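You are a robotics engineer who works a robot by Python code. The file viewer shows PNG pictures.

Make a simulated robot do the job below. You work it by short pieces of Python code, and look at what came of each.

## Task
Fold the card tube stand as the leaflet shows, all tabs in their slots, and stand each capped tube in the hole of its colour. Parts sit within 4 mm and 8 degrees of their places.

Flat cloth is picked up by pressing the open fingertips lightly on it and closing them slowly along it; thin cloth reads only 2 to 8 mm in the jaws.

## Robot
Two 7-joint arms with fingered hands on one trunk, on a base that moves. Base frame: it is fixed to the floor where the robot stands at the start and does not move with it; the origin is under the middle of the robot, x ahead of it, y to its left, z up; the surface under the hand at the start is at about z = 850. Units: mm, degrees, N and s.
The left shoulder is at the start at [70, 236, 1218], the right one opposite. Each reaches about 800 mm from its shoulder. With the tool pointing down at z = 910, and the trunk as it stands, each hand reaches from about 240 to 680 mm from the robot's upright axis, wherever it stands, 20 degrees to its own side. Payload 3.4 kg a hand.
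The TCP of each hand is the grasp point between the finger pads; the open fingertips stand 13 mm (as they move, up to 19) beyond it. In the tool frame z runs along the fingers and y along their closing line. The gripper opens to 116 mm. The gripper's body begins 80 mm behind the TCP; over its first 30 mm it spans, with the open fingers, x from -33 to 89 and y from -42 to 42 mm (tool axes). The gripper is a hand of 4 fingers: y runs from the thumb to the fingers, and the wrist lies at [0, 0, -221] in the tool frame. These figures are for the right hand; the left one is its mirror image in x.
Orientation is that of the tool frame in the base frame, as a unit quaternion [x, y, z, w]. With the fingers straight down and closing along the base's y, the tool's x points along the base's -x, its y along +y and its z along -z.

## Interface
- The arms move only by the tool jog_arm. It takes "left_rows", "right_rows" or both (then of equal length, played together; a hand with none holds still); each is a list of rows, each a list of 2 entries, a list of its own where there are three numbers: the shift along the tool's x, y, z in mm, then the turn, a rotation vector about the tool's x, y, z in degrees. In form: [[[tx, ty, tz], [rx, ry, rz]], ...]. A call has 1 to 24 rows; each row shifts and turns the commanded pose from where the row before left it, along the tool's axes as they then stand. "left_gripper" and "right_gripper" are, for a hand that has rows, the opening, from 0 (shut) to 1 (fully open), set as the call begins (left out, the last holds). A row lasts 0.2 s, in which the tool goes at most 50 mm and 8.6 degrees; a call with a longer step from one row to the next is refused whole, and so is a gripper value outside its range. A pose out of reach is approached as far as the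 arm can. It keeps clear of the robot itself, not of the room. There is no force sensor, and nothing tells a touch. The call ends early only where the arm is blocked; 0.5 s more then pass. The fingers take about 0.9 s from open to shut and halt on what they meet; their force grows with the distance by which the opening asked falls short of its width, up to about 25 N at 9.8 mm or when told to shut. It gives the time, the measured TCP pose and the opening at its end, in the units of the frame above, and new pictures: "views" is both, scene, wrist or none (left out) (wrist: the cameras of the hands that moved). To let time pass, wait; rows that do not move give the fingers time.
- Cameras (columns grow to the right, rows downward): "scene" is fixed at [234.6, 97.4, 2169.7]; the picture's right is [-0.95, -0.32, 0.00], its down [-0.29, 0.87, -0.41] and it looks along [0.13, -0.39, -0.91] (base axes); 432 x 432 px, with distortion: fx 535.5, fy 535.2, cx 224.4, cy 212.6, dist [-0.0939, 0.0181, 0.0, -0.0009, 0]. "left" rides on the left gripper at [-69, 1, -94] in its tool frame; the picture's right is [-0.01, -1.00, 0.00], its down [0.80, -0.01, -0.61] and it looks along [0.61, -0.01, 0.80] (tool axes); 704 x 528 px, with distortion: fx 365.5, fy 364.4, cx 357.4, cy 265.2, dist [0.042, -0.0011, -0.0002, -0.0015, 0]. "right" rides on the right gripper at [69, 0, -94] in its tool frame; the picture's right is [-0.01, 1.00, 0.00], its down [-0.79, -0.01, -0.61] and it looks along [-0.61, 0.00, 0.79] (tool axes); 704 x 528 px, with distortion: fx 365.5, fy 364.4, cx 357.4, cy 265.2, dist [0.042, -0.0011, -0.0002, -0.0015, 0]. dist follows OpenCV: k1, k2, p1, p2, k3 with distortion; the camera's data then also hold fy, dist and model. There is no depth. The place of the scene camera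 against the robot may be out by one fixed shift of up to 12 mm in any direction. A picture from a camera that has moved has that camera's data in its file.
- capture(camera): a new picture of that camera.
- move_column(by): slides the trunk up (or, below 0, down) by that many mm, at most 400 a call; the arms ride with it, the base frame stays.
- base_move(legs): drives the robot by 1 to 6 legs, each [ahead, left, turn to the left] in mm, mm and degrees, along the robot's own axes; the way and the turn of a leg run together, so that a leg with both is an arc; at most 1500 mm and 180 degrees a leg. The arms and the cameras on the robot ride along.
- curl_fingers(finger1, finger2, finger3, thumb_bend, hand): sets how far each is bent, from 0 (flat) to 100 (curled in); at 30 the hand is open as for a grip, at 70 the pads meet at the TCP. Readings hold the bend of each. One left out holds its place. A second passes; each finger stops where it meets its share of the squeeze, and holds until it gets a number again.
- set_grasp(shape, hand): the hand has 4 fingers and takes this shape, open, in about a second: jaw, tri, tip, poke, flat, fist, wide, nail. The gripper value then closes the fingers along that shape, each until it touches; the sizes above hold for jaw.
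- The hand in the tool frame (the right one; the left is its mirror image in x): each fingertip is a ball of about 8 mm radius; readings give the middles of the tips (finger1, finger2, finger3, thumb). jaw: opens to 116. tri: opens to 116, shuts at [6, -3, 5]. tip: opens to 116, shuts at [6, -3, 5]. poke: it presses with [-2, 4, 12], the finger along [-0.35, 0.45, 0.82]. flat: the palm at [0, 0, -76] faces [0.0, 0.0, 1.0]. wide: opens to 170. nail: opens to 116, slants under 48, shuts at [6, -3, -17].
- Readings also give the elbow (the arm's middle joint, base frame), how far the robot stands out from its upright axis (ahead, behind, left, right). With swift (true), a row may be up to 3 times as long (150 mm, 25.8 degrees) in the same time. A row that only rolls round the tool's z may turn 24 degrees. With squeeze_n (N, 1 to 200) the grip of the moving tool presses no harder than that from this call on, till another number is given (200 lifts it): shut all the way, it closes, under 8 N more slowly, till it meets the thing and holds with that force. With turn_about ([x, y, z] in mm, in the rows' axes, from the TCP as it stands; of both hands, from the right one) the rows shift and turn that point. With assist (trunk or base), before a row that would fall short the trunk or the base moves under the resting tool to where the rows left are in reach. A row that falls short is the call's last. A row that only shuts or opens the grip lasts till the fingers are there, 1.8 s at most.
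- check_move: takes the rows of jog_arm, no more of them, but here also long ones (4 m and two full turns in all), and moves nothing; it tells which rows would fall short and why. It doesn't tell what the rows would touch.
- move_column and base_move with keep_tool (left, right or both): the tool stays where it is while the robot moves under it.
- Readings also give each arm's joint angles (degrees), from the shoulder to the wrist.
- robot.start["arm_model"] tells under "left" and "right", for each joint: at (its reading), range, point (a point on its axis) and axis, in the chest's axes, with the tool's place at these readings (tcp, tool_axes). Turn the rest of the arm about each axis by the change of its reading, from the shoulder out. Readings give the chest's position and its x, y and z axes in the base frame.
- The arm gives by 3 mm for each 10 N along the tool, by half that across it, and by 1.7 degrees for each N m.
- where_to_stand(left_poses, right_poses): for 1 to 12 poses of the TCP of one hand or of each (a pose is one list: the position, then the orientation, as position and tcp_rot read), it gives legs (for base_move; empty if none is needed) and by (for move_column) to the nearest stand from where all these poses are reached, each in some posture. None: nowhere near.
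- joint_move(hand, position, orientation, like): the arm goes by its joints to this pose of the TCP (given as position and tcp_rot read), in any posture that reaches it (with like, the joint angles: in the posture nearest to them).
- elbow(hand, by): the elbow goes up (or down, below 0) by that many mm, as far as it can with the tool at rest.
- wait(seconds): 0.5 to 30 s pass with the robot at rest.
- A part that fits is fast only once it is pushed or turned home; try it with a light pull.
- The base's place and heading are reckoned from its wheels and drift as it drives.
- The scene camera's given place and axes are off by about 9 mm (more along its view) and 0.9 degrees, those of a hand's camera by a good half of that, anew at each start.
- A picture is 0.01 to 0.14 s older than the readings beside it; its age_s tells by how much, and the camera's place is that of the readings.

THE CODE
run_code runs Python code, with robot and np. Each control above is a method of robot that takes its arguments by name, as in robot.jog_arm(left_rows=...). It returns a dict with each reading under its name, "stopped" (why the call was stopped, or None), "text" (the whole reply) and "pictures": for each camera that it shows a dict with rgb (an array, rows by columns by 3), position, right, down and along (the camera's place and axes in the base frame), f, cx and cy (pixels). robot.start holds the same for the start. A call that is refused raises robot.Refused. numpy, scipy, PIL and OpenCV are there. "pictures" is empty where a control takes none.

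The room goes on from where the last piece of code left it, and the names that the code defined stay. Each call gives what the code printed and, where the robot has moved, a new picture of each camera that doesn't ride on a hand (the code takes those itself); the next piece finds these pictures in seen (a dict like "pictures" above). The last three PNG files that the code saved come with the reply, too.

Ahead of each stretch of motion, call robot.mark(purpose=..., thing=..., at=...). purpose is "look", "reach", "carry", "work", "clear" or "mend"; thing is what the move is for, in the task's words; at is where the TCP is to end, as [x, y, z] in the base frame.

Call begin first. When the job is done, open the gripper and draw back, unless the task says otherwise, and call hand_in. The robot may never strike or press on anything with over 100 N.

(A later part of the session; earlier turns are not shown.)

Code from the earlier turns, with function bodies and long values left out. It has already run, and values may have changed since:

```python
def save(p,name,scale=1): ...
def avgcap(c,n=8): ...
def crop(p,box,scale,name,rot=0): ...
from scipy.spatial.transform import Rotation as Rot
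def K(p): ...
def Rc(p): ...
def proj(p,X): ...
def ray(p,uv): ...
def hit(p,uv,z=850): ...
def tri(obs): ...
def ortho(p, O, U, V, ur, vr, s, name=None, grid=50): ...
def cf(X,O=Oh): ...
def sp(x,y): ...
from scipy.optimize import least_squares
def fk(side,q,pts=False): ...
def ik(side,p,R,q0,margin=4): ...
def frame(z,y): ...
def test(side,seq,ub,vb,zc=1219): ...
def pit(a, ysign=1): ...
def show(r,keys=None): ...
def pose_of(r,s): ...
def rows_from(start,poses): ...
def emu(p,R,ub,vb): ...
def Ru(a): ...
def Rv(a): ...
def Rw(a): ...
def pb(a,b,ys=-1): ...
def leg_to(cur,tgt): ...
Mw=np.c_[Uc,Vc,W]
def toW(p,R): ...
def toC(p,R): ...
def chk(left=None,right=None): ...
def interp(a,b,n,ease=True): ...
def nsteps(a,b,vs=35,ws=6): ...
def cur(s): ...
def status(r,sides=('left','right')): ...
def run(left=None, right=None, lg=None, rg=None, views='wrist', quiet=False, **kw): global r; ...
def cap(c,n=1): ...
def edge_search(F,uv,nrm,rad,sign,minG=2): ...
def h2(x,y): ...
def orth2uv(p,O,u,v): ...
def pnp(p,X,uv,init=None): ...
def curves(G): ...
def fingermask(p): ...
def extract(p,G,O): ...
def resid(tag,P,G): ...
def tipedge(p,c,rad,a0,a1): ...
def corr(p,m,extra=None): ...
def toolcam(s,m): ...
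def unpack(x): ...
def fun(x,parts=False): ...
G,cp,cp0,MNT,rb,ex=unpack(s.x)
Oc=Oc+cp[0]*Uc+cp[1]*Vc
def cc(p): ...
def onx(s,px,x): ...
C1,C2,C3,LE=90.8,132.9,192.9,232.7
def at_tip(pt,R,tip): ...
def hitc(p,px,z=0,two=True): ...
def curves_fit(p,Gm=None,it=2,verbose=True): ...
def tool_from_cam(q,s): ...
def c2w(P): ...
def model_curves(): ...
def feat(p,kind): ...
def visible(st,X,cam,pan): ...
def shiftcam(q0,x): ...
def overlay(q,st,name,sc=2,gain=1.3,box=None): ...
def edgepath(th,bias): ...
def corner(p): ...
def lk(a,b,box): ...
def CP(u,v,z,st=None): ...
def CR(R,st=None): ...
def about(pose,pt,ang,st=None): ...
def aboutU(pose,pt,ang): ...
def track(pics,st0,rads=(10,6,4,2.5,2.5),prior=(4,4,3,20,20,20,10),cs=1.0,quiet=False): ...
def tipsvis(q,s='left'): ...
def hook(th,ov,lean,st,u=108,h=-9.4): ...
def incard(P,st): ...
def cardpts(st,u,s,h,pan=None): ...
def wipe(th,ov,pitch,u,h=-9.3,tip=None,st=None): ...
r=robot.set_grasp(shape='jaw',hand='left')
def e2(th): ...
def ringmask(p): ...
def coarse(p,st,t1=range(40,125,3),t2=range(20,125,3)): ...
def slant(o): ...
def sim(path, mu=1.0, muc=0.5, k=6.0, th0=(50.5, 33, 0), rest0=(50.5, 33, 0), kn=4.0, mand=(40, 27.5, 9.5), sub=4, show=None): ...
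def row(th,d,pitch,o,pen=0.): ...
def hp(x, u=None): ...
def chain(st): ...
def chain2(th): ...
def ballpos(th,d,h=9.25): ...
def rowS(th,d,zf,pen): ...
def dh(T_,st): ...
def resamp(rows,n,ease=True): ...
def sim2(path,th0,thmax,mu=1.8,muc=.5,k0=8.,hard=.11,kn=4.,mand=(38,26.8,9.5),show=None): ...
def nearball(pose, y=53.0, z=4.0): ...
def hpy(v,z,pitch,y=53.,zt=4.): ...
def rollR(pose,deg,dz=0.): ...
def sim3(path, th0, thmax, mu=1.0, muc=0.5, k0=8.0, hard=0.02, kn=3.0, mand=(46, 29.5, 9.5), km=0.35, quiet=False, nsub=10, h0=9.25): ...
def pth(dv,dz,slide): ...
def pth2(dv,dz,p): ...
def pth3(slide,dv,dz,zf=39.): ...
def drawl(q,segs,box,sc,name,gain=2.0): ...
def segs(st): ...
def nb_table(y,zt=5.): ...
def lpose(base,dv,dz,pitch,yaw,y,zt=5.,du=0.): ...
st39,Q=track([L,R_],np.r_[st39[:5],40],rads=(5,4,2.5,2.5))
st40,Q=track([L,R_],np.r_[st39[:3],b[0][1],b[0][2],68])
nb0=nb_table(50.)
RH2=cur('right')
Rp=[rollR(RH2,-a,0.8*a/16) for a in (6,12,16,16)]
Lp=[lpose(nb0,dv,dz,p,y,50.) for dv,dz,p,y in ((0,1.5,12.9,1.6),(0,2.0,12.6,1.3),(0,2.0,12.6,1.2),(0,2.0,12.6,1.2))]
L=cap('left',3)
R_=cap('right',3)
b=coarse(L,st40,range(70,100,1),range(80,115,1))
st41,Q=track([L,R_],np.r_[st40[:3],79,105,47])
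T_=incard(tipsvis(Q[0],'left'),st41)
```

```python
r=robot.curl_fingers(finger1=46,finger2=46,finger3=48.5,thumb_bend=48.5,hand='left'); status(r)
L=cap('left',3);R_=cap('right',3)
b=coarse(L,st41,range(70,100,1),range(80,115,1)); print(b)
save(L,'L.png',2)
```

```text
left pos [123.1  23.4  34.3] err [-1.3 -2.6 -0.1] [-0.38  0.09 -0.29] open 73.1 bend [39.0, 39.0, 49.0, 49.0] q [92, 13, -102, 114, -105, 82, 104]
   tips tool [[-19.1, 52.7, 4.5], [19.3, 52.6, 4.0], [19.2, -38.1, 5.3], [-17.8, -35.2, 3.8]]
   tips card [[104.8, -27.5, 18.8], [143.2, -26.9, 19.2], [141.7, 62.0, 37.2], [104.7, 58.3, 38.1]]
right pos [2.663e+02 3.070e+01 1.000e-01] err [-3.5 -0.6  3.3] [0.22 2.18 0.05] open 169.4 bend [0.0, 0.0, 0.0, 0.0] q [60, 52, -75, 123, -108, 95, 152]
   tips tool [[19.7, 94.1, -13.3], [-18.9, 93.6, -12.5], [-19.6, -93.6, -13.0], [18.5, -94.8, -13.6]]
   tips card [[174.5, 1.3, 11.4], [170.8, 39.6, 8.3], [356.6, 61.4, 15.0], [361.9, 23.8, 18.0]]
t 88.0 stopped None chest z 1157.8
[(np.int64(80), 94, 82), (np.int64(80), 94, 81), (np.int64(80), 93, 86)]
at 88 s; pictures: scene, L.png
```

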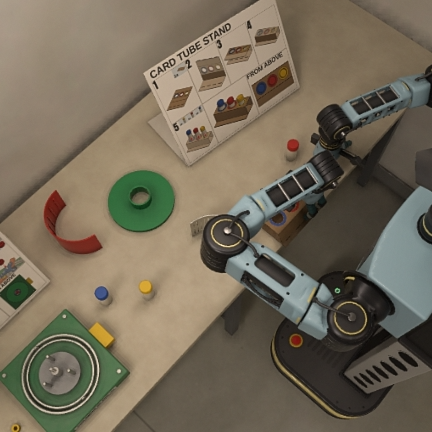

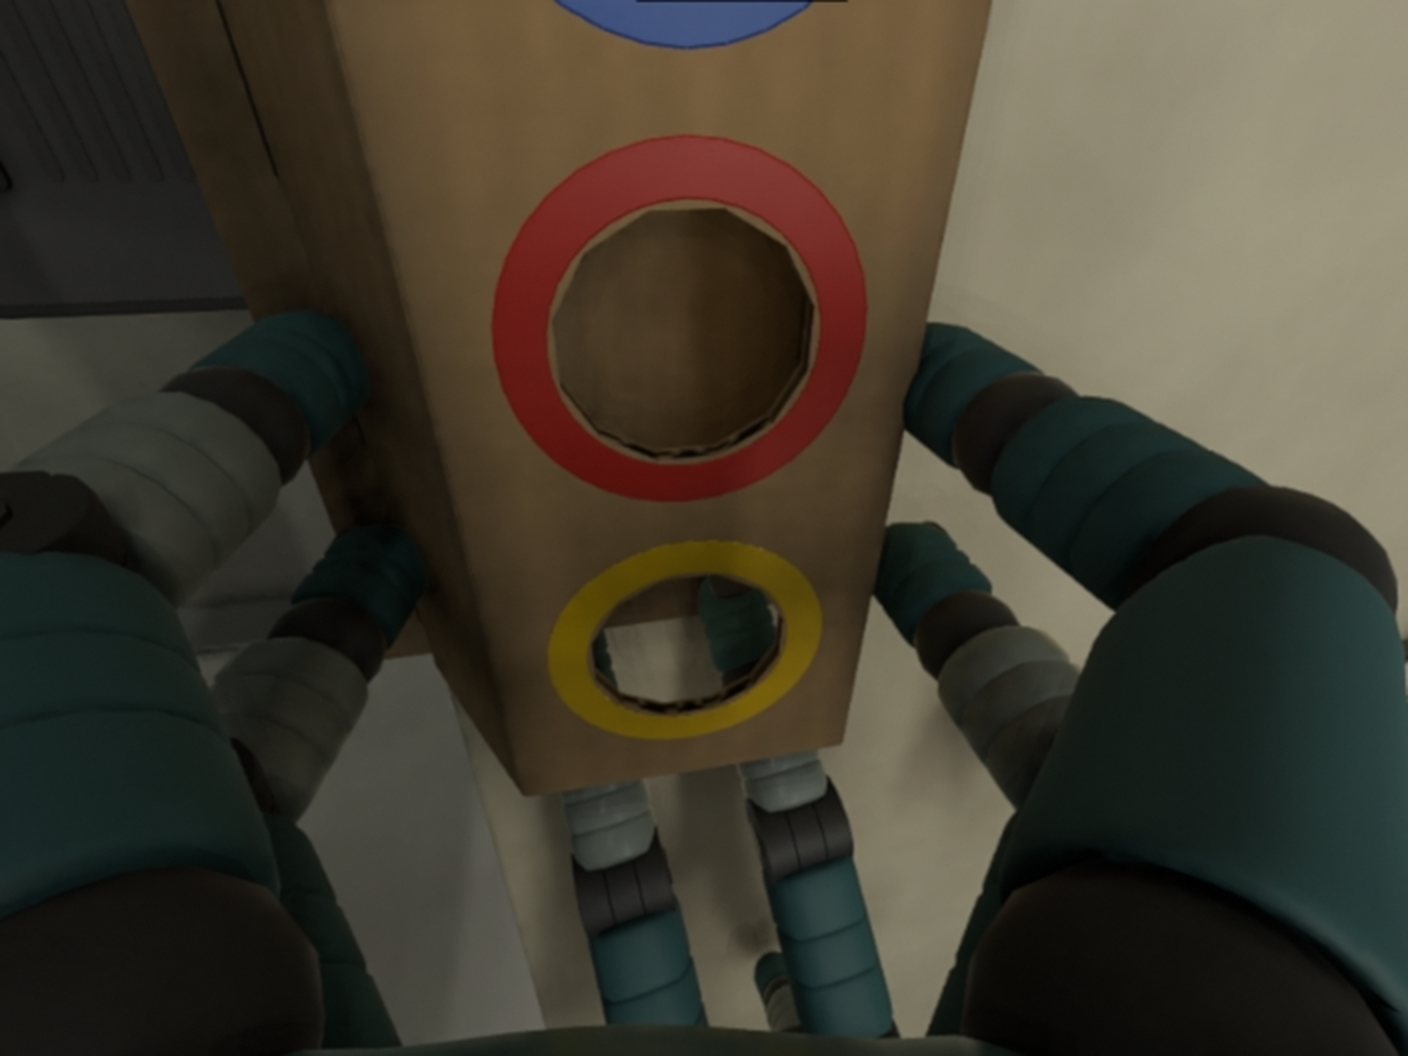

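```python
st42,Q=track([L,R_],np.r_[st41[:3],93,87,70])
overlay(Q[0],st42,'L.png')
T_=incard(tipsvis(Q[0],'left'),st42); print(T_); dh(T_,st42); print(incard(tipsvis(Q[1],'right'),st42))
drawl(Q[0],segs(st42),(50,0,300,410),4,'b.png',2.8);
print(incard(Mw.T@(Q[0]['position']-Oc),st42))
```

```text
state [  9.6 -37.4   0.3  91.9  89.4  70. ] sd [ 0.8  0.8  0.1  0.2  0.2 20. ] n 127 inl 114 cams [[-0.0, -0.1, -0.1, -0.0, 0.1, -0.0], [-0.1, 0.1, 0.2, 0.0, 0.0, 0.0]]
[[ 95.1  11.   18.6]
 [133.5  11.4  19. ]
 [132.4 100.3  37. ]
 [ 95.4  96.7  38. ]]
near d,h [(28.0, 10.0), (27.5, 9.7)] far s,h [(35.4, 10.7), (36.5, 7.1)] C2 [89.4 43.3] C3 [29.4 41.9] tab [15.8  1.7]
[[165.6  38.9  11.9]
 [161.9  77.3   8.7]
 [347.8  98.4  16. ]
 [353.1  60.7  19. ]]
[ 49.4  44.4 126.2]
at 88 s; pictures: L.png, b.png
```

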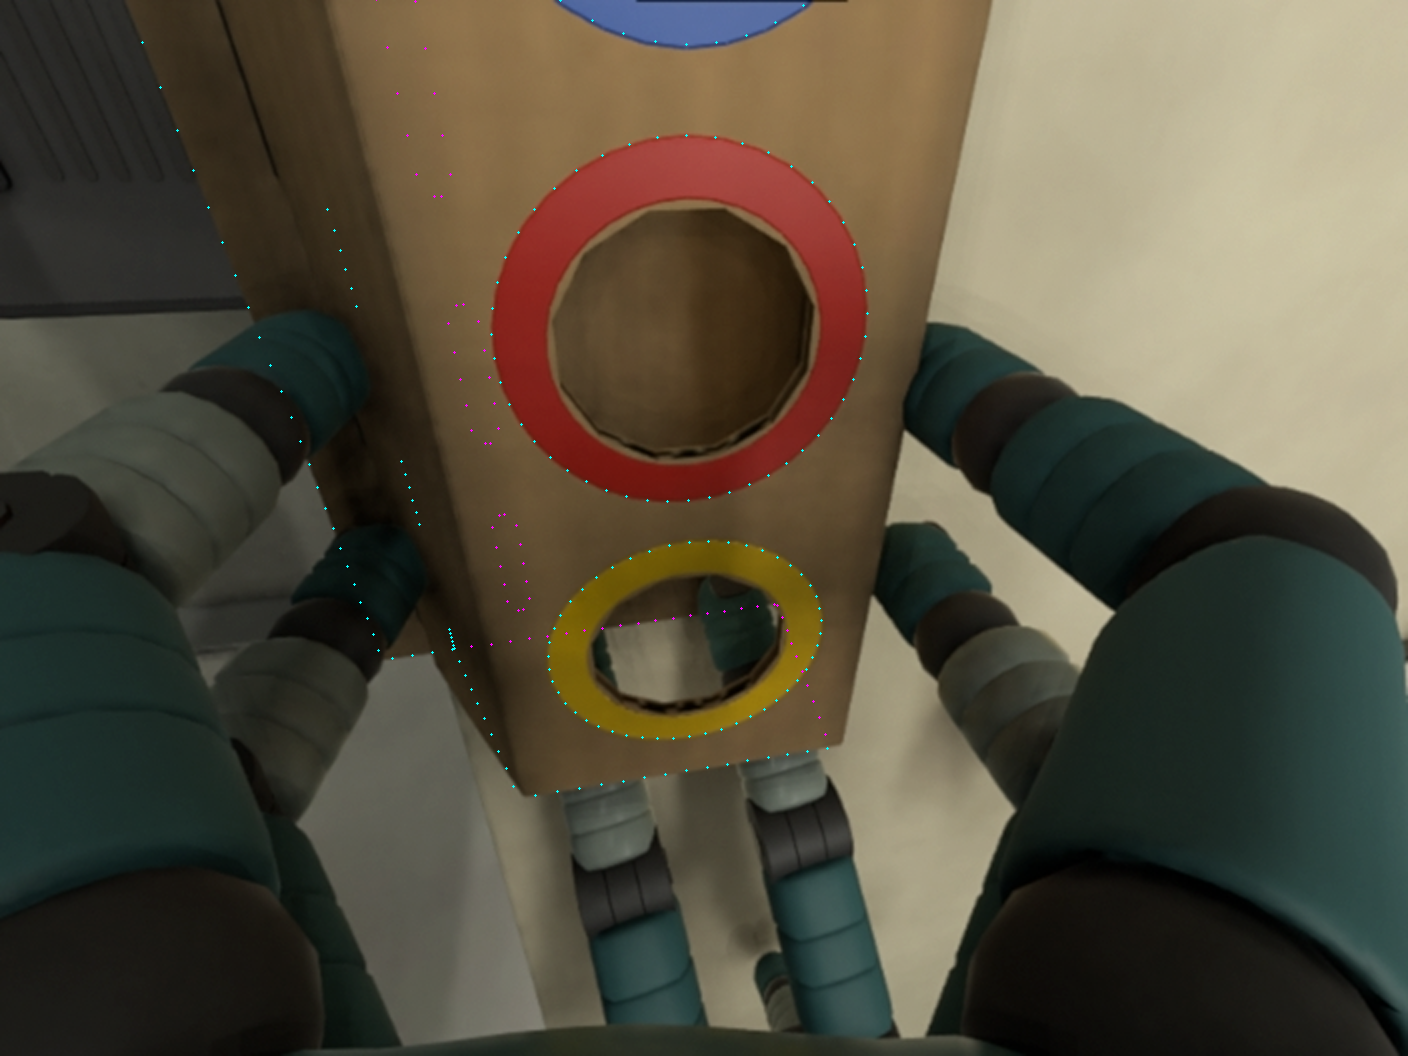

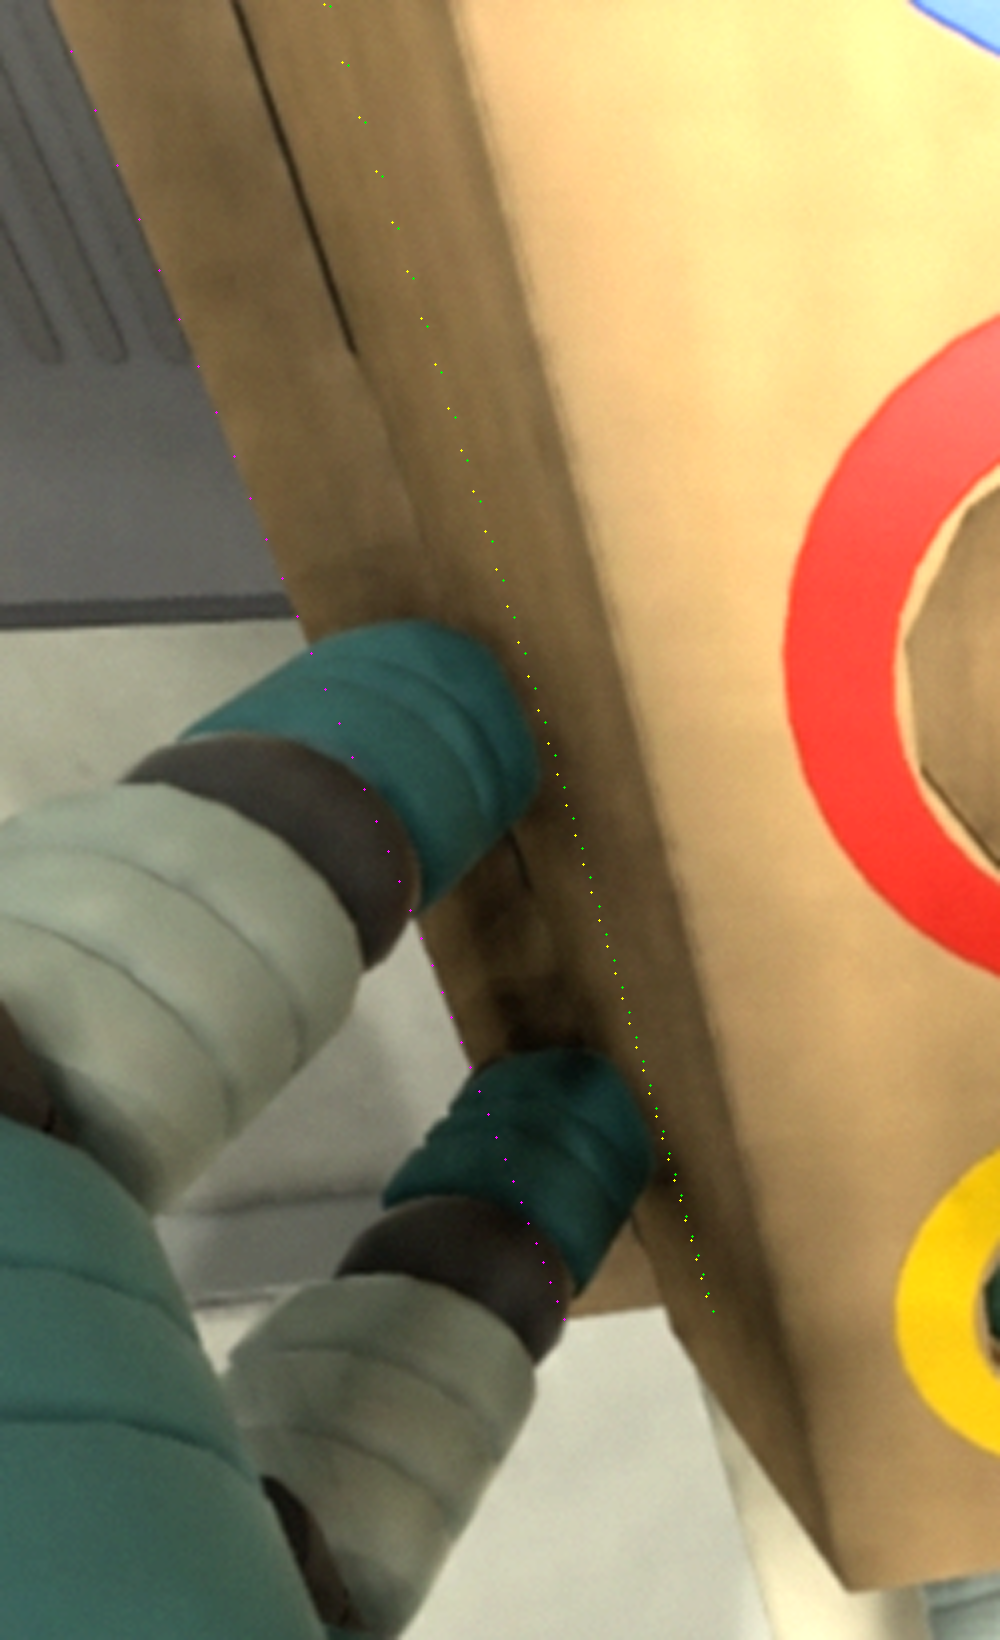

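```python
def fit3(q,st,pts):
    # theta3 from hand-picked image points on the outer face: (u,s,px2x,py2x)
    pts=np.array(pts,float)
    s=least_squares(lambda t:(proj(q,c2w(cardpts(np.r_[st[:5],t],pts[:,0],pts[:,1],-1.25,3)))-pts[:,2:]/2).ravel(),[st[5]]); print('fit3',s.x.round(1),s.fun.round(1)); return np.r_[st[:5],s.x]
st42=fit3(Q[0],st42,[(G['Wd'],LE,436,665),(64+10,LE+1.4,276,174)]); dh(T_,st42)
nb0=nb_table(52.7)
Lp=[lpose(nb0,dv,dz,p,y,52.7) for dv,dz,p,y in ((0.3,2.6,11.2,1.0),(1.5,4.0,10.3,0.8),(2.0,4.0,10.3,0.8))]
run(left=Lp)
L=cap('left',3);R_=cap('right',3)
st43,Q=track([L,R_],np.r_[st42[:3],90,89,70])
overlay(Q[0],st43,'L.png',gain=1.8)
T_=incard(tipsvis(Q[0],'left'),st43); print(T_); dh(T_,st43)
```

```text
fit3 [63.2] [-0.8 -0.3  0.6  2.3]
near d,h [(29.0, 6.6), (28.5, 6.4)] far s,h [(35.4, 10.7), (36.5, 7.1)] C2 [89.4 43.3] C3 [29.4 41.9] tab [11.2  3.6]
left pos [124.6  26.7  35.8] err [-0.1 -1.8 -0.6] [-0.11 -0.06  0.03] open 75.5 bend [43.0, 43.0, 48.0, 45.0] q [91, 13, -101, 113, -103, 82, 102]
   tips tool [[-18.7, 46.8, 5.3], [18.9, 47.6, 4.5], [19.6, -40.2, 5.2], [-19.5, -43.4, 5.0]]
   tips card [[106.6, -18.7, 22.3], [144.2, -19.1, 23.0], [143.6, 67.5, 37.8], [104.5, 70.0, 38.5]]
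t 89.2 stopped None chest z 1157.8
state [ 10.3 -38.6   1.   81.   96.8  70. ] sd [ 0.8  1.   0.1  0.3  0.2 20. ] n 122 inl 111 cams [[0.1, 0.1, -0.3, 0.0, 0.0, -0.0], [-0.1, -0.0, 0.1, 0.0, 0.0, 0.0]]
[[ 96.1  19.9  21.5]
 [133.7  18.8  22.2]
 [134.8 105.3  37.2]
 [ 95.6 108.6  38. ]]
near d,h [(28.4, 7.3), (28.2, 8.6)] far s,h [(37.8, 8.7), (39.1, 11.8)] C2 [97.4 42.8] C3 [37.4 45.1] tab [21.4  5.7]
at 89 s; pictures: scene, L.png
```

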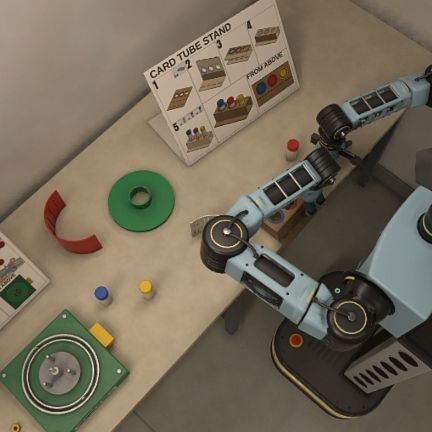

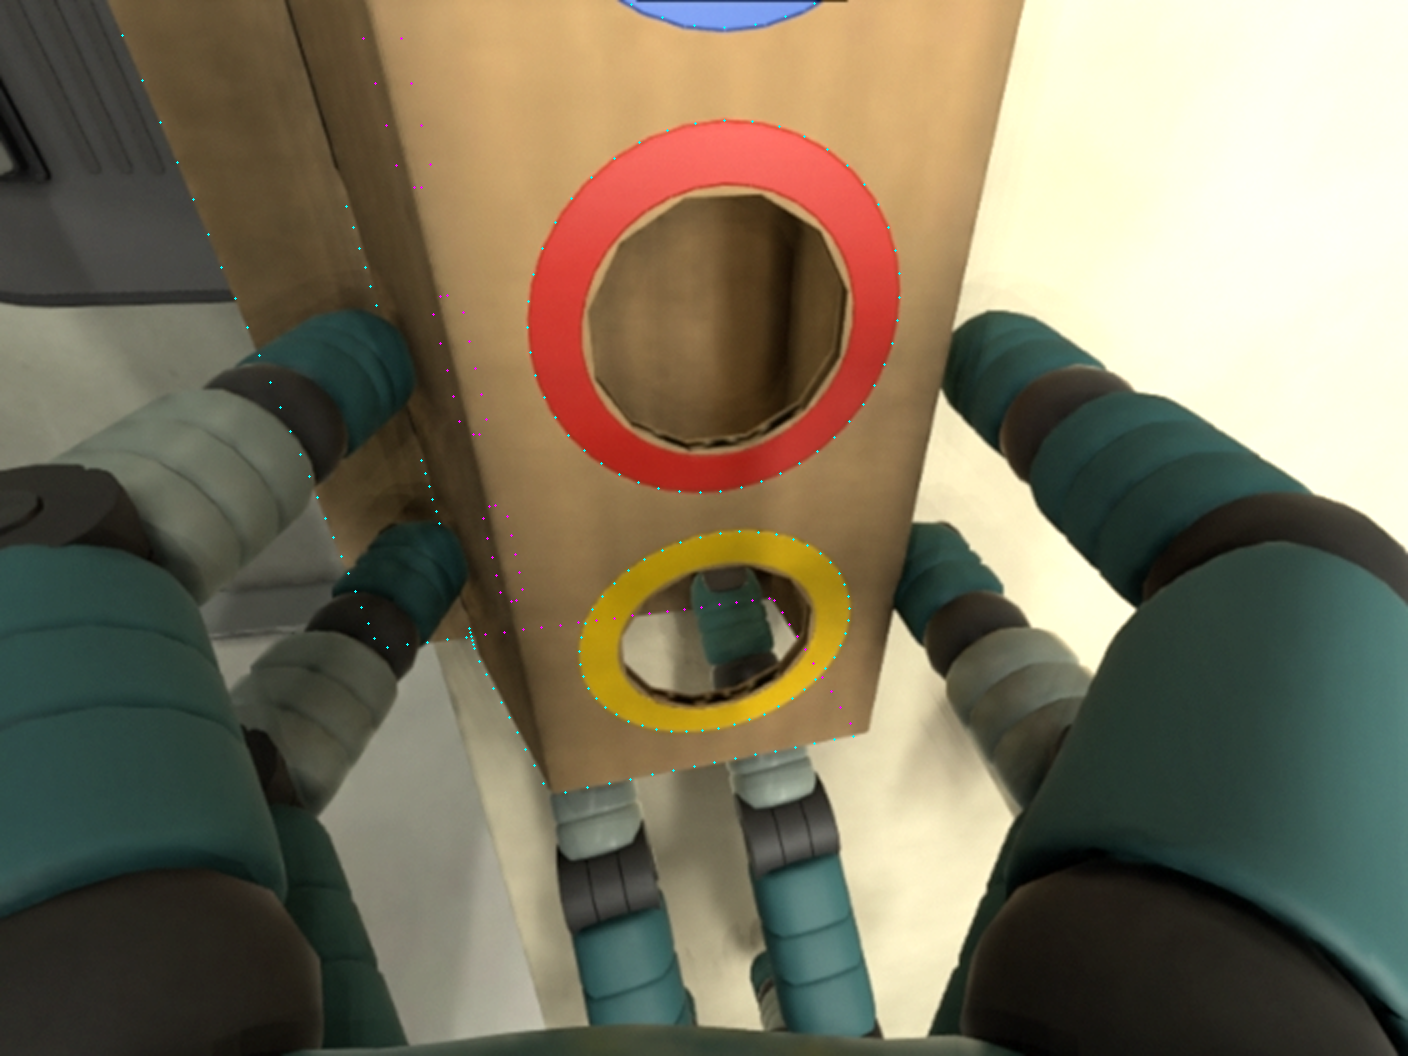

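```python
L43,Q43,r43=L,Q,r
r=robot.curl_fingers(finger1=48.5,finger2=48.5,finger3=53,thumb_bend=53.5,hand='left'); status(r,['left'])
L=cap('left',3);R_=cap('right',3)
b=coarse(L,st43,range(78,100,1),range(75,100,1)); print(b)
st44,Q=track([L,R_],np.r_[st43[:3],b[0][1]-1,b[0][2]+1,90])
overlay(Q[0],st44,'L.png',gain=1.5)
T_=incard(tipsvis(Q[0],'left'),st44); print(T_); dh(T_,st44)
```

```text
left pos [124.1  26.7  35.9] err [-0.7 -1.8 -0.5] [ 0.2   0.04 -0.28] open 56.9 bend [44.0, 45.0, 54.0, 56.0] q [91, 13, -101, 113, -103, 82, 102]
   tips tool [[-18.3, 44.9, 5.1], [18.6, 45.1, 4.3], [18.9, -31.2, 3.7], [-18.2, -26.9, 4.1]]
   tips card [[106.1, -16.7, 22.7], [143.0, -16.7, 23.4], [142.7, 58.2, 37.9], [105.6, 53.7, 36.8]]
t 90.3 stopped None chest z 1156.9
[(np.int64(80), 99, 77), (np.int64(80), 99, 76), (np.int64(80), 99, 75)]
state [  9.  -39.2   1.3  97.4  79.3  90. ] sd [ 0.8  0.8  0.1  0.3  0.2 20. ] n 123 inl 115 cams [[-0.3, -0.2, -0.8, -0.0, 0.0, -0.1], [0.4, 0.2, -0.2, 0.0, -0.0, 0.0]]
[[ 96.3  23.3  22.1]
 [133.2  22.4  22.8]
 [134.6  97.4  37.1]
 [ 97.4  93.7  36. ]]
near d,h [(24.5, 0.8), (23.8, 1.7)] far s,h [(34.7, 11.1), (34.1, 7.3)] C2 [85.4 43. ] C3 [25.5 46.5] tab [23.   4.1]
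at 90 s; pictures: scene, L.png
```

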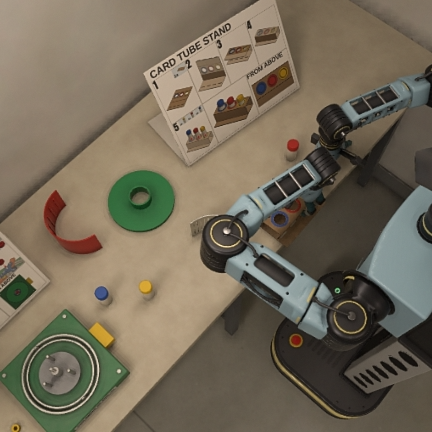

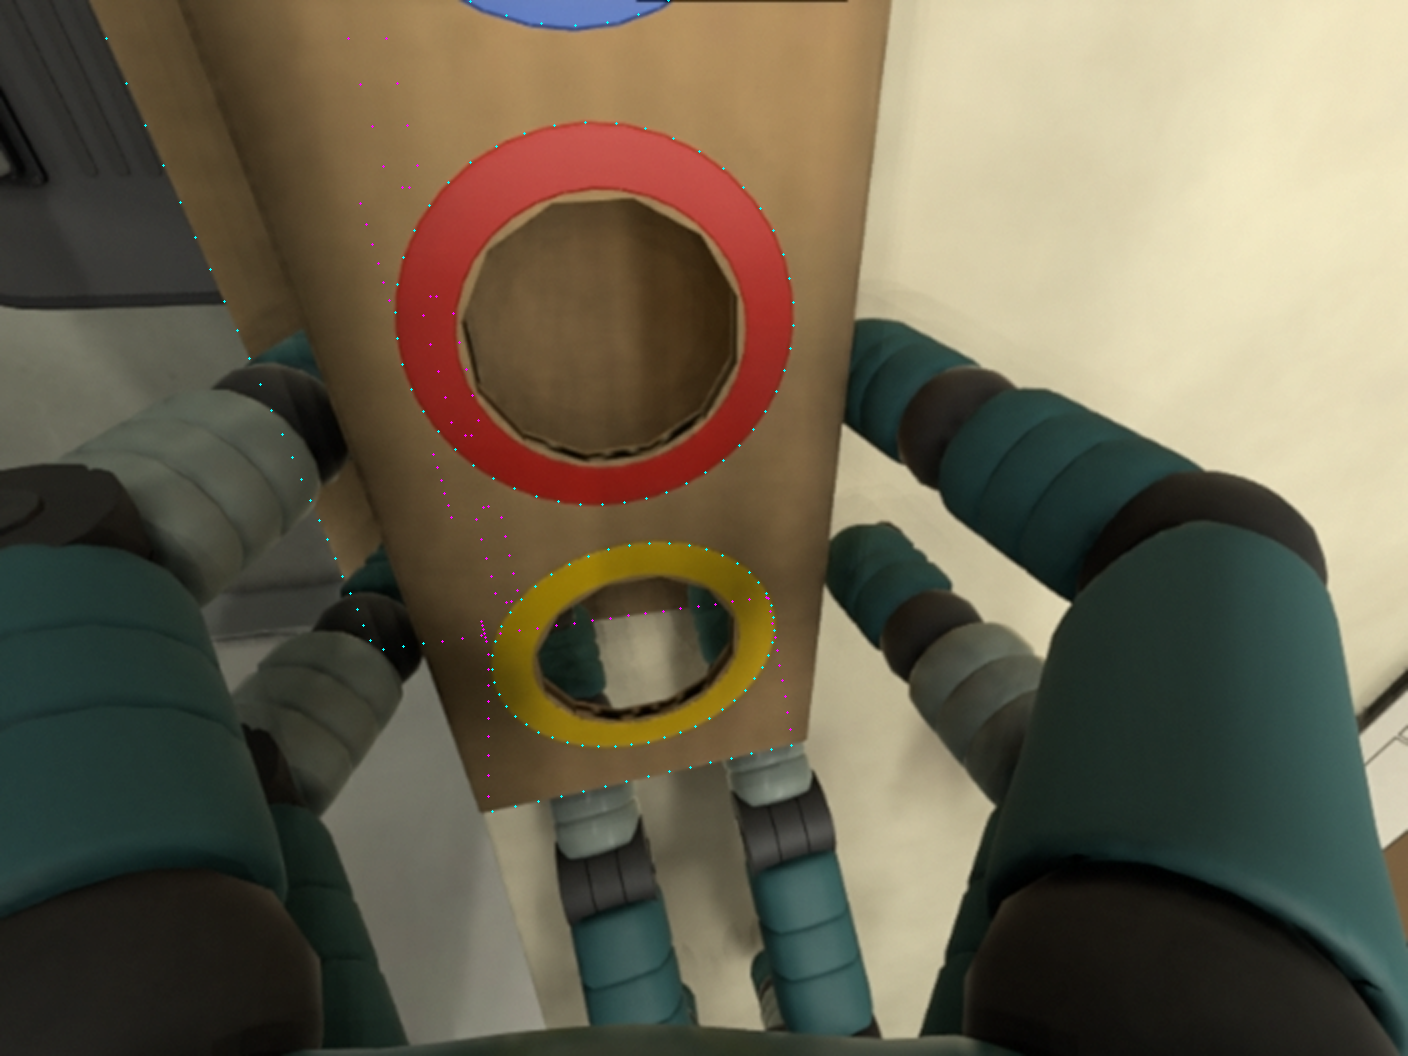

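```python
nb0=nb_table(45.)
Lp=[lpose(nb0,dv,dz,p,y,45.) for dv,dz,p,y in ((0,-1.8,11.7,1.0),(0,-3.3,12.9,1.2))]
robot.mark(purpose='work',thing='tabs into their slots',at=c2w(Lp[-1][0]).tolist())
run(left=Lp)
def look(stp,th3=90,name='L.png',t1=range(76,104,1),t2=range(72,106,1)):
    global L,R_,Q,T_
    L=cap('left',3);R_=cap('right',3)
    b=coarse(L,stp,t1,t2); c=np.mean([x[1:] for x in b],0)
    st,Q=track([L,R_],np.r_[stp[:3],c[0]-1,c[1]+2,th3],quiet=True)
    st,Q=track([L,R_],st,rads=(4,2.5,2.5))
    T_=incard(tipsvis(Q[0],'left'),st); P,T,N,f=chain2(st[3:6]); nb=T_[:2,1:].mean(0)-P[2]
    al=least_squares(lambda a:-nb[0]*np.sin(a)+nb[1]*np.cos(a)-7.5,[1.5]).x[0]; st[5]=np.degrees(al)+180-st[3]-st[4]
    print(T_.tolist(),'th3 from the fingertips %.1f'%st[5]); dh(T_,st); overlay(Q[0],st,name,gain=1.5); return st
st45=look(st44,100,'a.png')
r=robot.curl_fingers(finger1=43.3,finger2=43.3,finger3=51,thumb_bend=51,hand='left'); status(r,['left'])
st46=look(st45,90)
```

```text
left pos [123.8  26.4  35.4] err [-0.7 -1.5  0.3] [-0.09 -0.3  -0.27] open 57.1 bend [44.0, 44.0, 54.0, 57.0] q [92, 13, -102, 114, -106, 82, 105]
   tips tool [[-19.0, 45.3, 4.8], [18.6, 45.1, 4.3], [18.9, -31.2, 3.7], [-18.1, -25.9, 3.5]]
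   tips card [[105.5, -17.0, 20.6], [143.1, -16.4, 21.3], [142.1, 57.9, 38.8], [105.2, 52.1, 37.6]]
t 91.2 stopped None chest z 1156.9
state [  8.7 -39.8   1.9  98.2  80.  100. ] sd [ 0.8  1.1  0.1  0.3  0.2 20. ] n 120 inl 111 cams [[-0.0, 0.0, 0.0, -0.0, 0.0, -0.0], [0.0, -0.0, -0.0, 0.0, 0.0, 0.0]]
[[95.5, 23.4, 19.9], [133.1, 23.0, 20.5], [134.5, 97.3, 38.0], [97.4, 92.5, 36.9]] th3 from the fingertips 105.7
near d,h [(23.8, 7.4), (23.2, 7.6)] far s,h [(35.5, 11.7), (35.0, 6.8)] C2 [84.8 42.9] C3 [24.8 44.8] tab [35.   3.6]
left pos [123.2  27.   34.7] err [-1.3 -0.9 -0.4] [ 0.26 -0.01  0.08] open 64.9 bend [43.0, 43.0, 52.0, 53.0] q [92, 12, -102, 114, -106, 82, 105]
   tips tool [[-18.8, 47.4, 4.8], [19.5, 47.9, 4.8], [19.4, -33.9, 5.3], [-18.2, -32.8, 3.6]]
   tips card [[105.4, -18.5, 19.2], [143.7, -18.1, 19.1], [141.8, 61.6, 37.3], [104.2, 59.3, 38.7]]
t 92.5 stopped None chest z 1156.9
state [  8.4 -39.2   1.9  88.3  91.   90. ] sd [ 0.8  1.   0.1  0.2  0.2 20. ] n 126 inl 118 cams [[-0.4, -0.0, -1.1, 0.0, 0.0, -0.1], [0.4, 0.0, -0.4, 0.0, -0.0, 0.0]]
[[95.6, 22.1, 18.9], [133.9, 21.1, 18.9], [134.9, 100.8, 37.0], [97.2, 99.9, 38.4]] th3 from the fingertips 84.1
near d,h [(26.1, 7.0), (26.2, 8.0)] far s,h [(36.0, 8.9), (37.4, 8.0)] C2 [92.1 43.3] C3 [32.1 44. ] tab [27.2  1.8]
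at 93 s; pictures: scene, a.png, L.png
```

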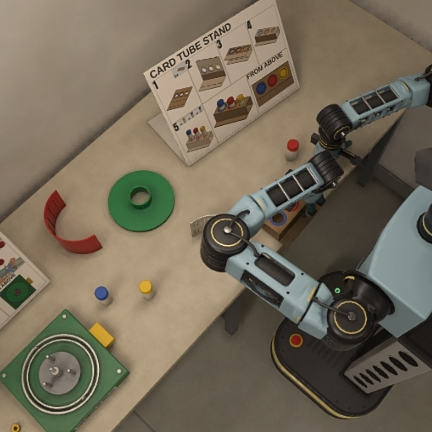

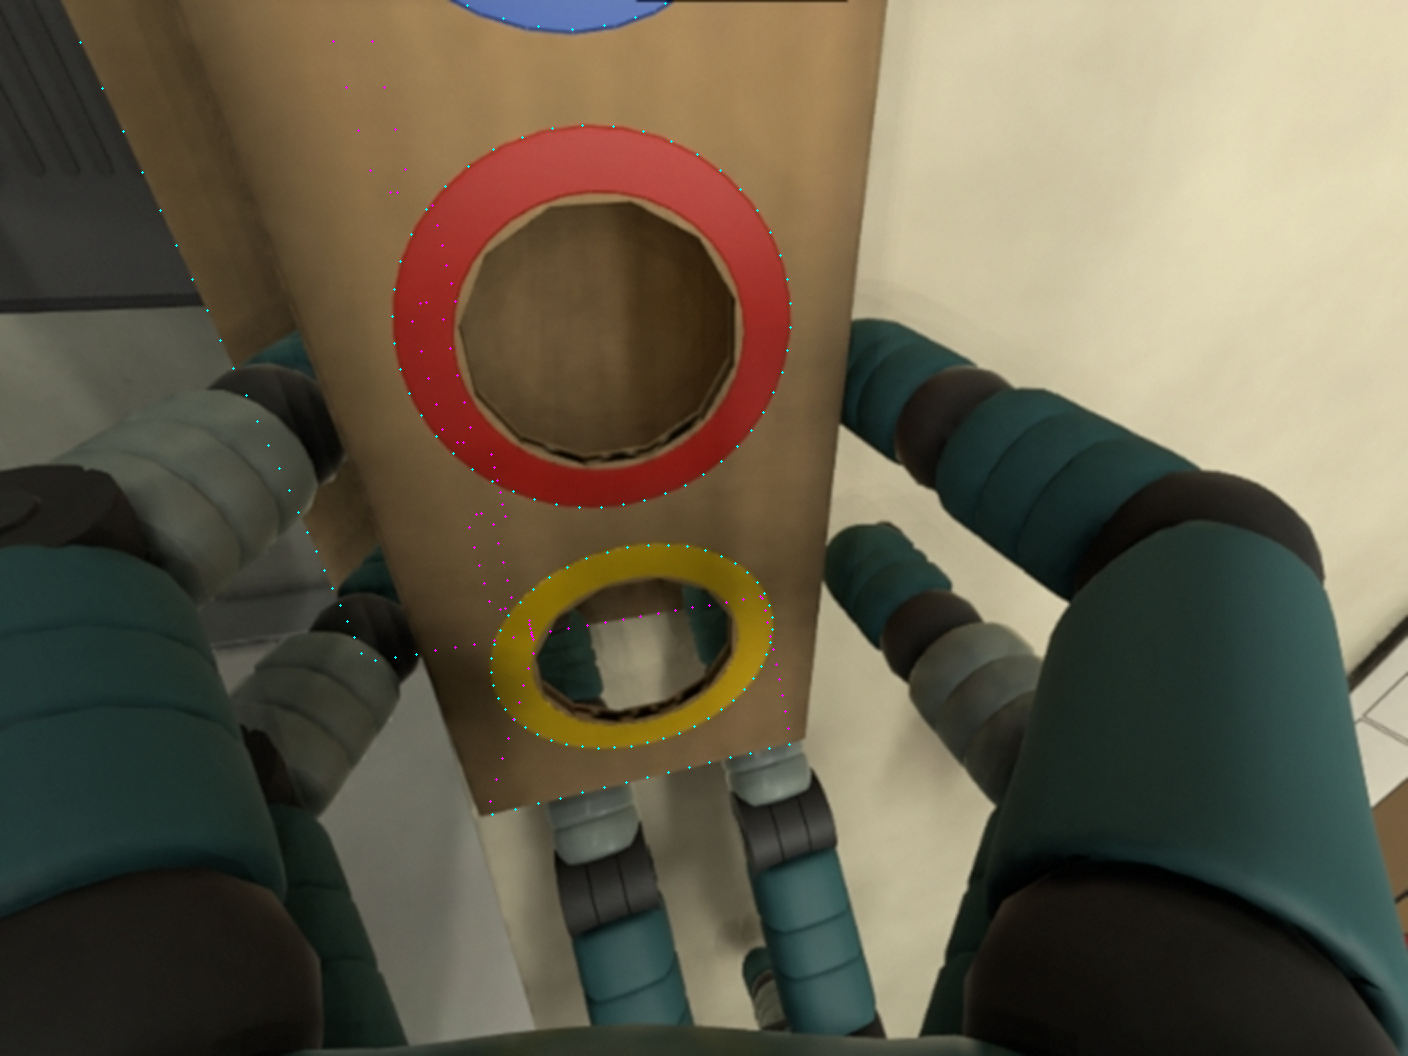

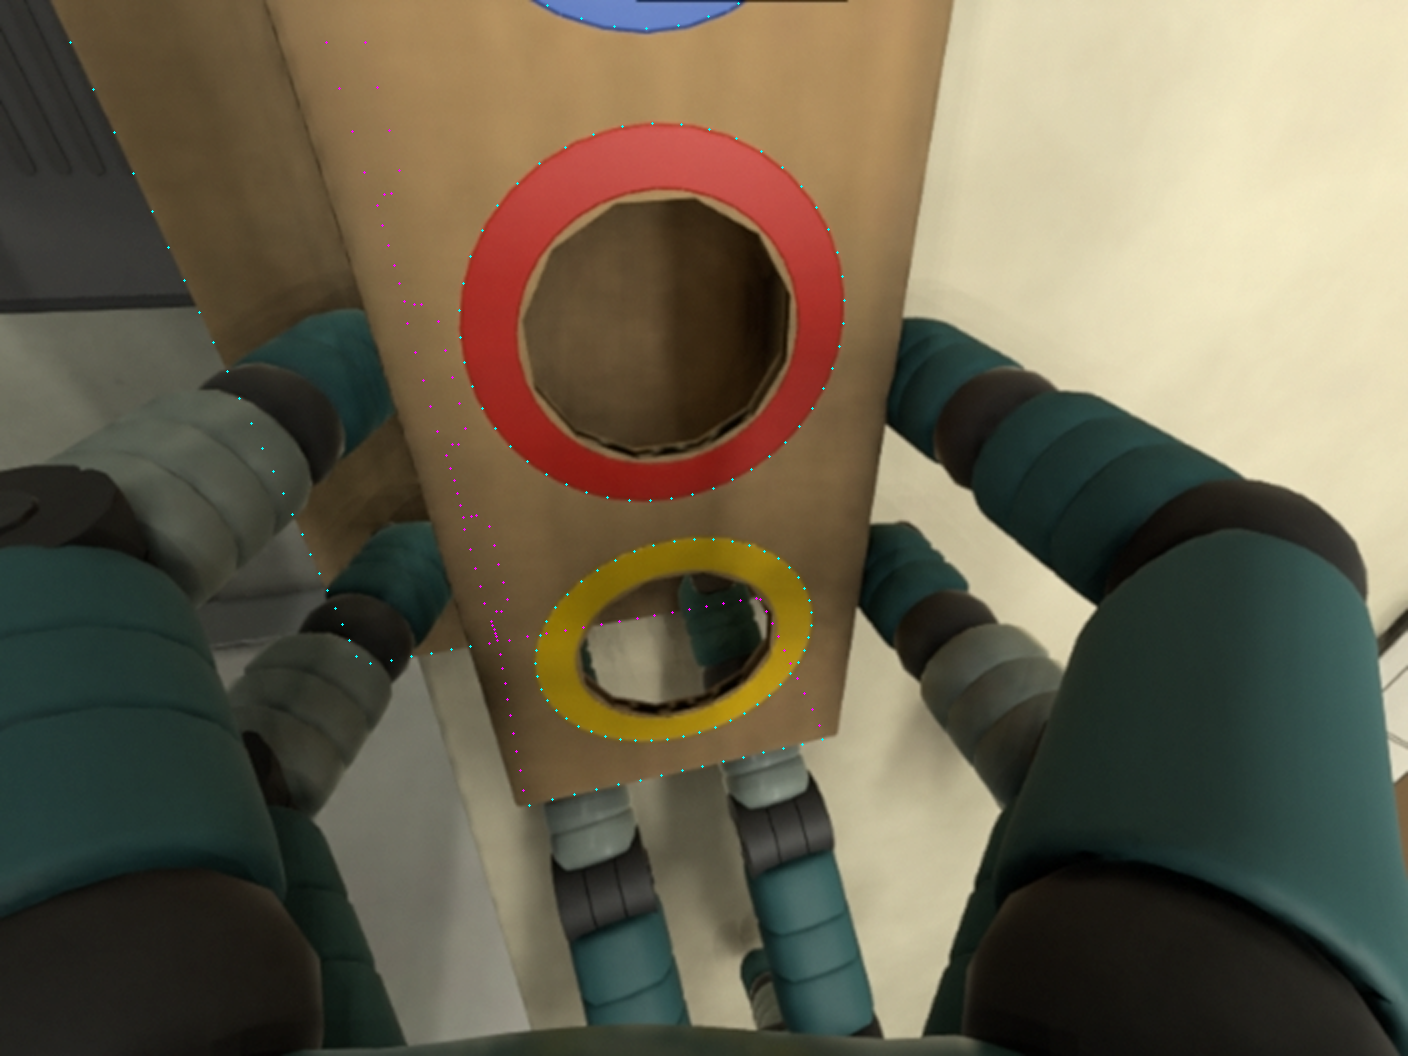

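```python
nb0=nb_table(47.5)
Lp=[lpose(nb0,dv,dz,p,y,47.5) for dv,dz,p,y in ((0.7,-1.5,13.8,1.5),(0.9,-3.5,15,1.7))]
run(left=Lp)
st47=look(st46,90)
S=cap('scene',8); crop(S,(250,170,350,260),10,'c.png')
```

```text
left pos [124.3  25.3  33.8] err [ 0.3 -2.9  0.6] [-0.15 -0.24 -0.06] open 65.7 bend [44.0, 43.0, 51.0, 52.0] q [92, 12, -102, 116, -108, 82, 107]
   tips tool [[-19.4, 45.5, 4.7], [18.9, 46.9, 4.3], [19.6, -36.1, 4.9], [-18.3, -34.9, 4.3]]
   tips card [[106.2, -18.0, 17.5], [144.6, -18.4, 17.7], [142.9, 62.0, 38.4], [105.0, 59.6, 38.5]]
t 93.7 stopped None chest z 1156.9
state [  8.1 -39.    1.8  88.1  91.1  90. ] sd [ 0.8  0.8  0.1  0.2  0.2 20. ] n 126 inl 114 cams [[-0.5, -0.4, -0.8, -0.1, 0.0, -0.0], [0.5, 0.4, -0.2, 0.0, -0.0, 0.0]]
[[94.7, 23.0, 17.5], [133.0, 21.5, 17.6], [133.9, 101.9, 38.3], [96.1, 100.7, 38.5]] th3 from the fingertips 85.6
near d,h [(27.4, 6.7), (27.5, 8.3)] far s,h [(37.4, 9.8), (37.6, 8.6)] C2 [92.2 43.3] C3 [32.2 44.2] tab [28.3  1.9]
at 94 s; pictures: scene, L.png, c.png
```

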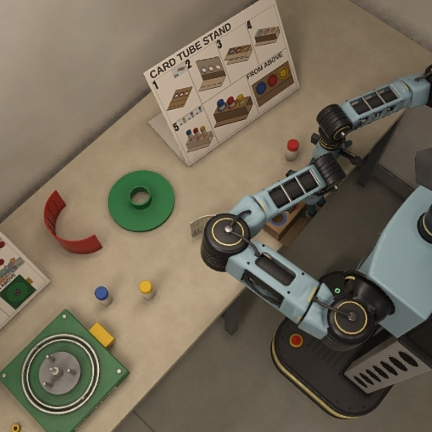

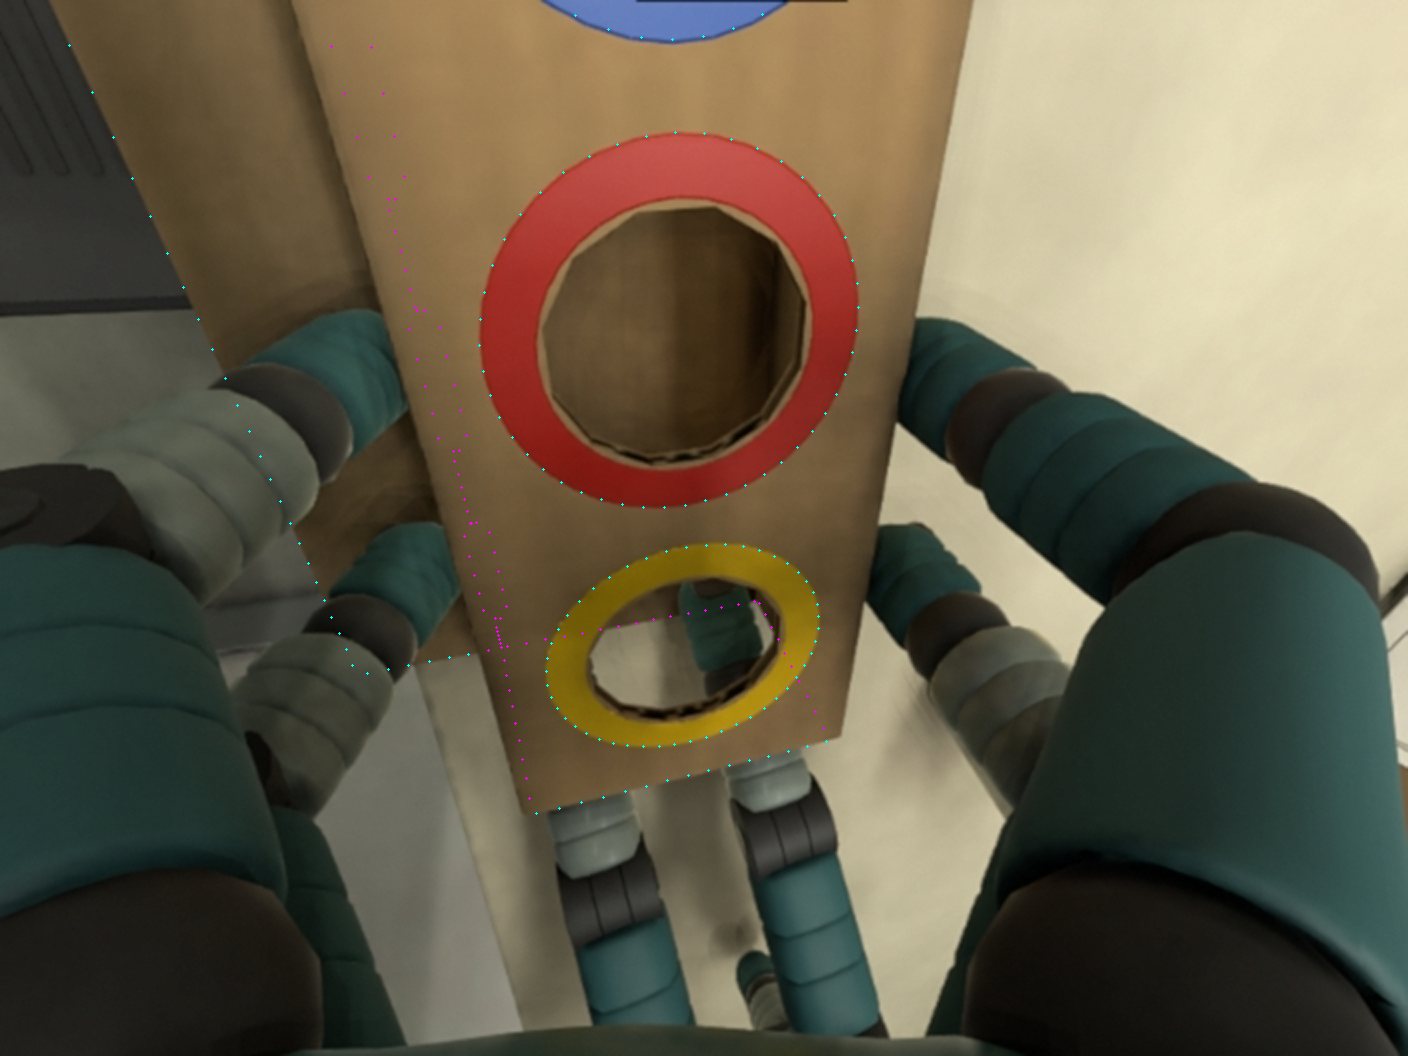

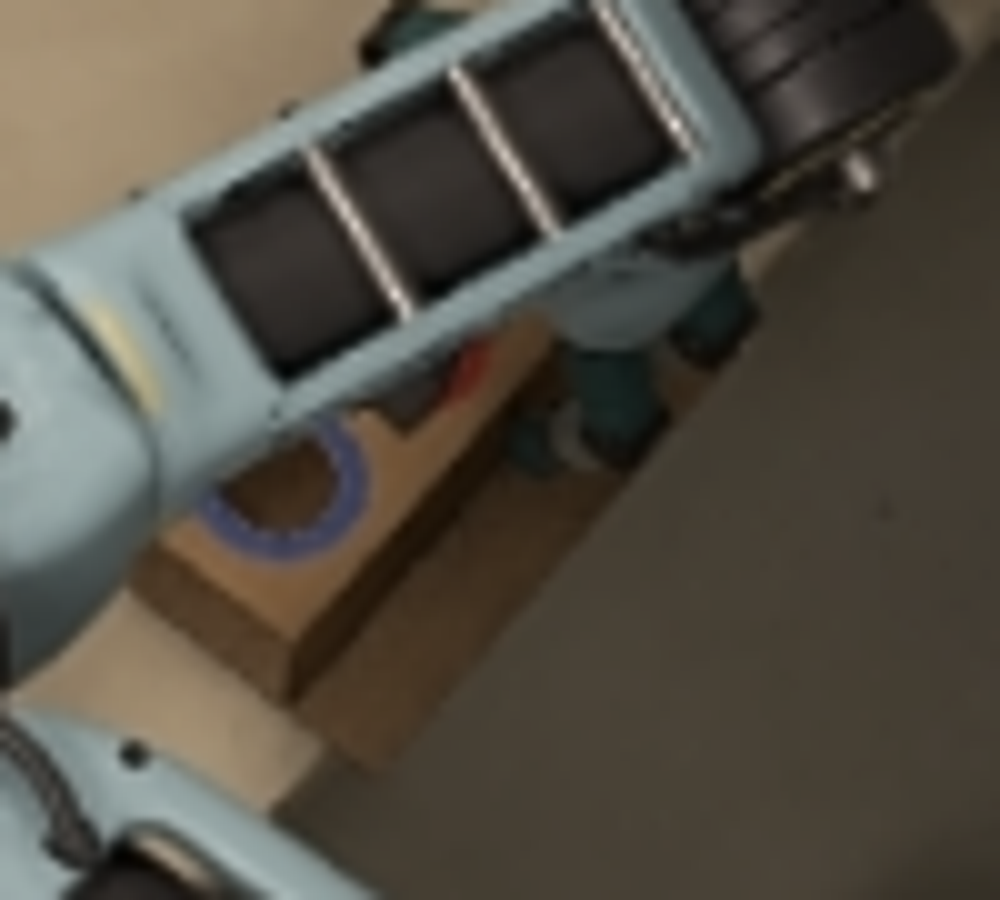

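```python
ST=st47.copy()
p_,R0_=cur('right'); TWm=np.array([0,95,-14.])
print('tips now',incard(p_+R0_@np.array([19,95,-14.]),ST),incard(p_+R0_@np.array([-19,95,-14.]),ST))
axu=Rw(7.)@np.array([1.,0,0])
Rlev=Rot.from_rotvec(np.radians(4)*axu).as_matrix()@R0_
print('level check',(Rlev@np.array([38,0,0])).round(1))
def rp(u,v,z,roll): return at_tip(CP(u,v,z),Rot.from_rotvec(np.radians(-roll)*axu).as_matrix()@Rlev,TWm)
Rp=[rp(166,58,11.5,3.5),rp(181,58,17,2),rp(190,57,38,-1),rp(184,56,61,-4),rp(168,55.5,64,-6),rp(161,55.5,56,-6),rp(161,55.5,48,-6),rp(161,55.5,41,-6)]
c=chk(right=Rp)
if 'every row is in reach' in c['text']:
    robot.mark(purpose='work',thing='tabs into their slots (press home)',at=c2w(Rp[-1][0]).tolist())
    run(right=Rp); status(r,['left'])
    st48=look(st47,90); print(incard(tipsvis(Q[1],'right'),st48)); overlay(Q[1],st48,'R.png')
```

```text
tips now [167.9  39.    5.3] [165.   76.8   2.7]
level check [  4.1 -37.8  -0. ]
every row is in reach
right fingertips at the last pose, as now bent (base frame): [[208.0, -549.0, 889.0], [244.0, -560.0, 892.0], [187.0, -740.0, 904.0], [152.0, -730.0, 901.0]]
right pos [263.7  29.1  40. ] err [-0.6 -0.9  6.4] [-0.5   2.05  0.19] open 169.6 bend [0.0, 0.0, 0.0, 0.0] q [62, 56, -72, 134, -111, 96, 158]
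   tips tool [[19.4, 96.5, -16.4], [-18.7, 95.1, -14.0], [-19.6, -93.6, -13.0], [18.5, -94.8, -13.6]]
   tips card [[169.5, -1.7, 51.3], [166.9, 36.3, 52.8], [354.4, 56.9, 57.8], [359.6, 19.2, 54.7]]
t 96.0 stopped None chest z 1157.0
left pos [123.   26.2  32.9] err [-1.1 -2.  -0.3] [-0.3  -0.27 -0.07] open 64.3 bend [42.0, 42.0, 51.0, 51.0] q [92, 12, -102, 116, -108, 82, 107]
   tips tool [[-18.9, 48.0, 3.9], [19.3, 49.6, 5.0], [19.6, -36.1, 4.9], [-18.7, -31.1, 2.6]]
   tips card [[105.4, -19.7, 16.9], [143.7, -19.9, 15.6], [141.5, 62.9, 37.4], [103.4, 56.4, 38.2]]
t 96.0 stopped None chest z 1157.0
state [  7.5 -41.8   2.6  89.6  91.1  84.9] sd [0.7 0.8 0.1 0.2 0.2 0.5] n 150 inl 131 cams [[-0.1, -0.1, -0.1, -0.0, 0.1, 0.1], [0.1, 0.1, 0.2, 0.0, -0.0, -0.1]]
[[95.1, 22.6, 16.4], [133.3, 20.8, 15.0], [134.9, 103.6, 36.7], [96.6, 98.8, 37.6]] th3 from the fingertips 85.3
near d,h [(26.8, 6.7), (28.3, 8.3)] far s,h [(35.5, 12.5), (36.4, 7.7)] C2 [91.1 43.3] C3 [31.1 42.7] tab [28.1  0.3]
[[160.3  35.7  51.8]
 [159.6  73.9  53.3]
 [347.8  85.5  59. ]
 [351.3  47.7  55.8]]
at 96 s; pictures: scene, L.png, R.png
```

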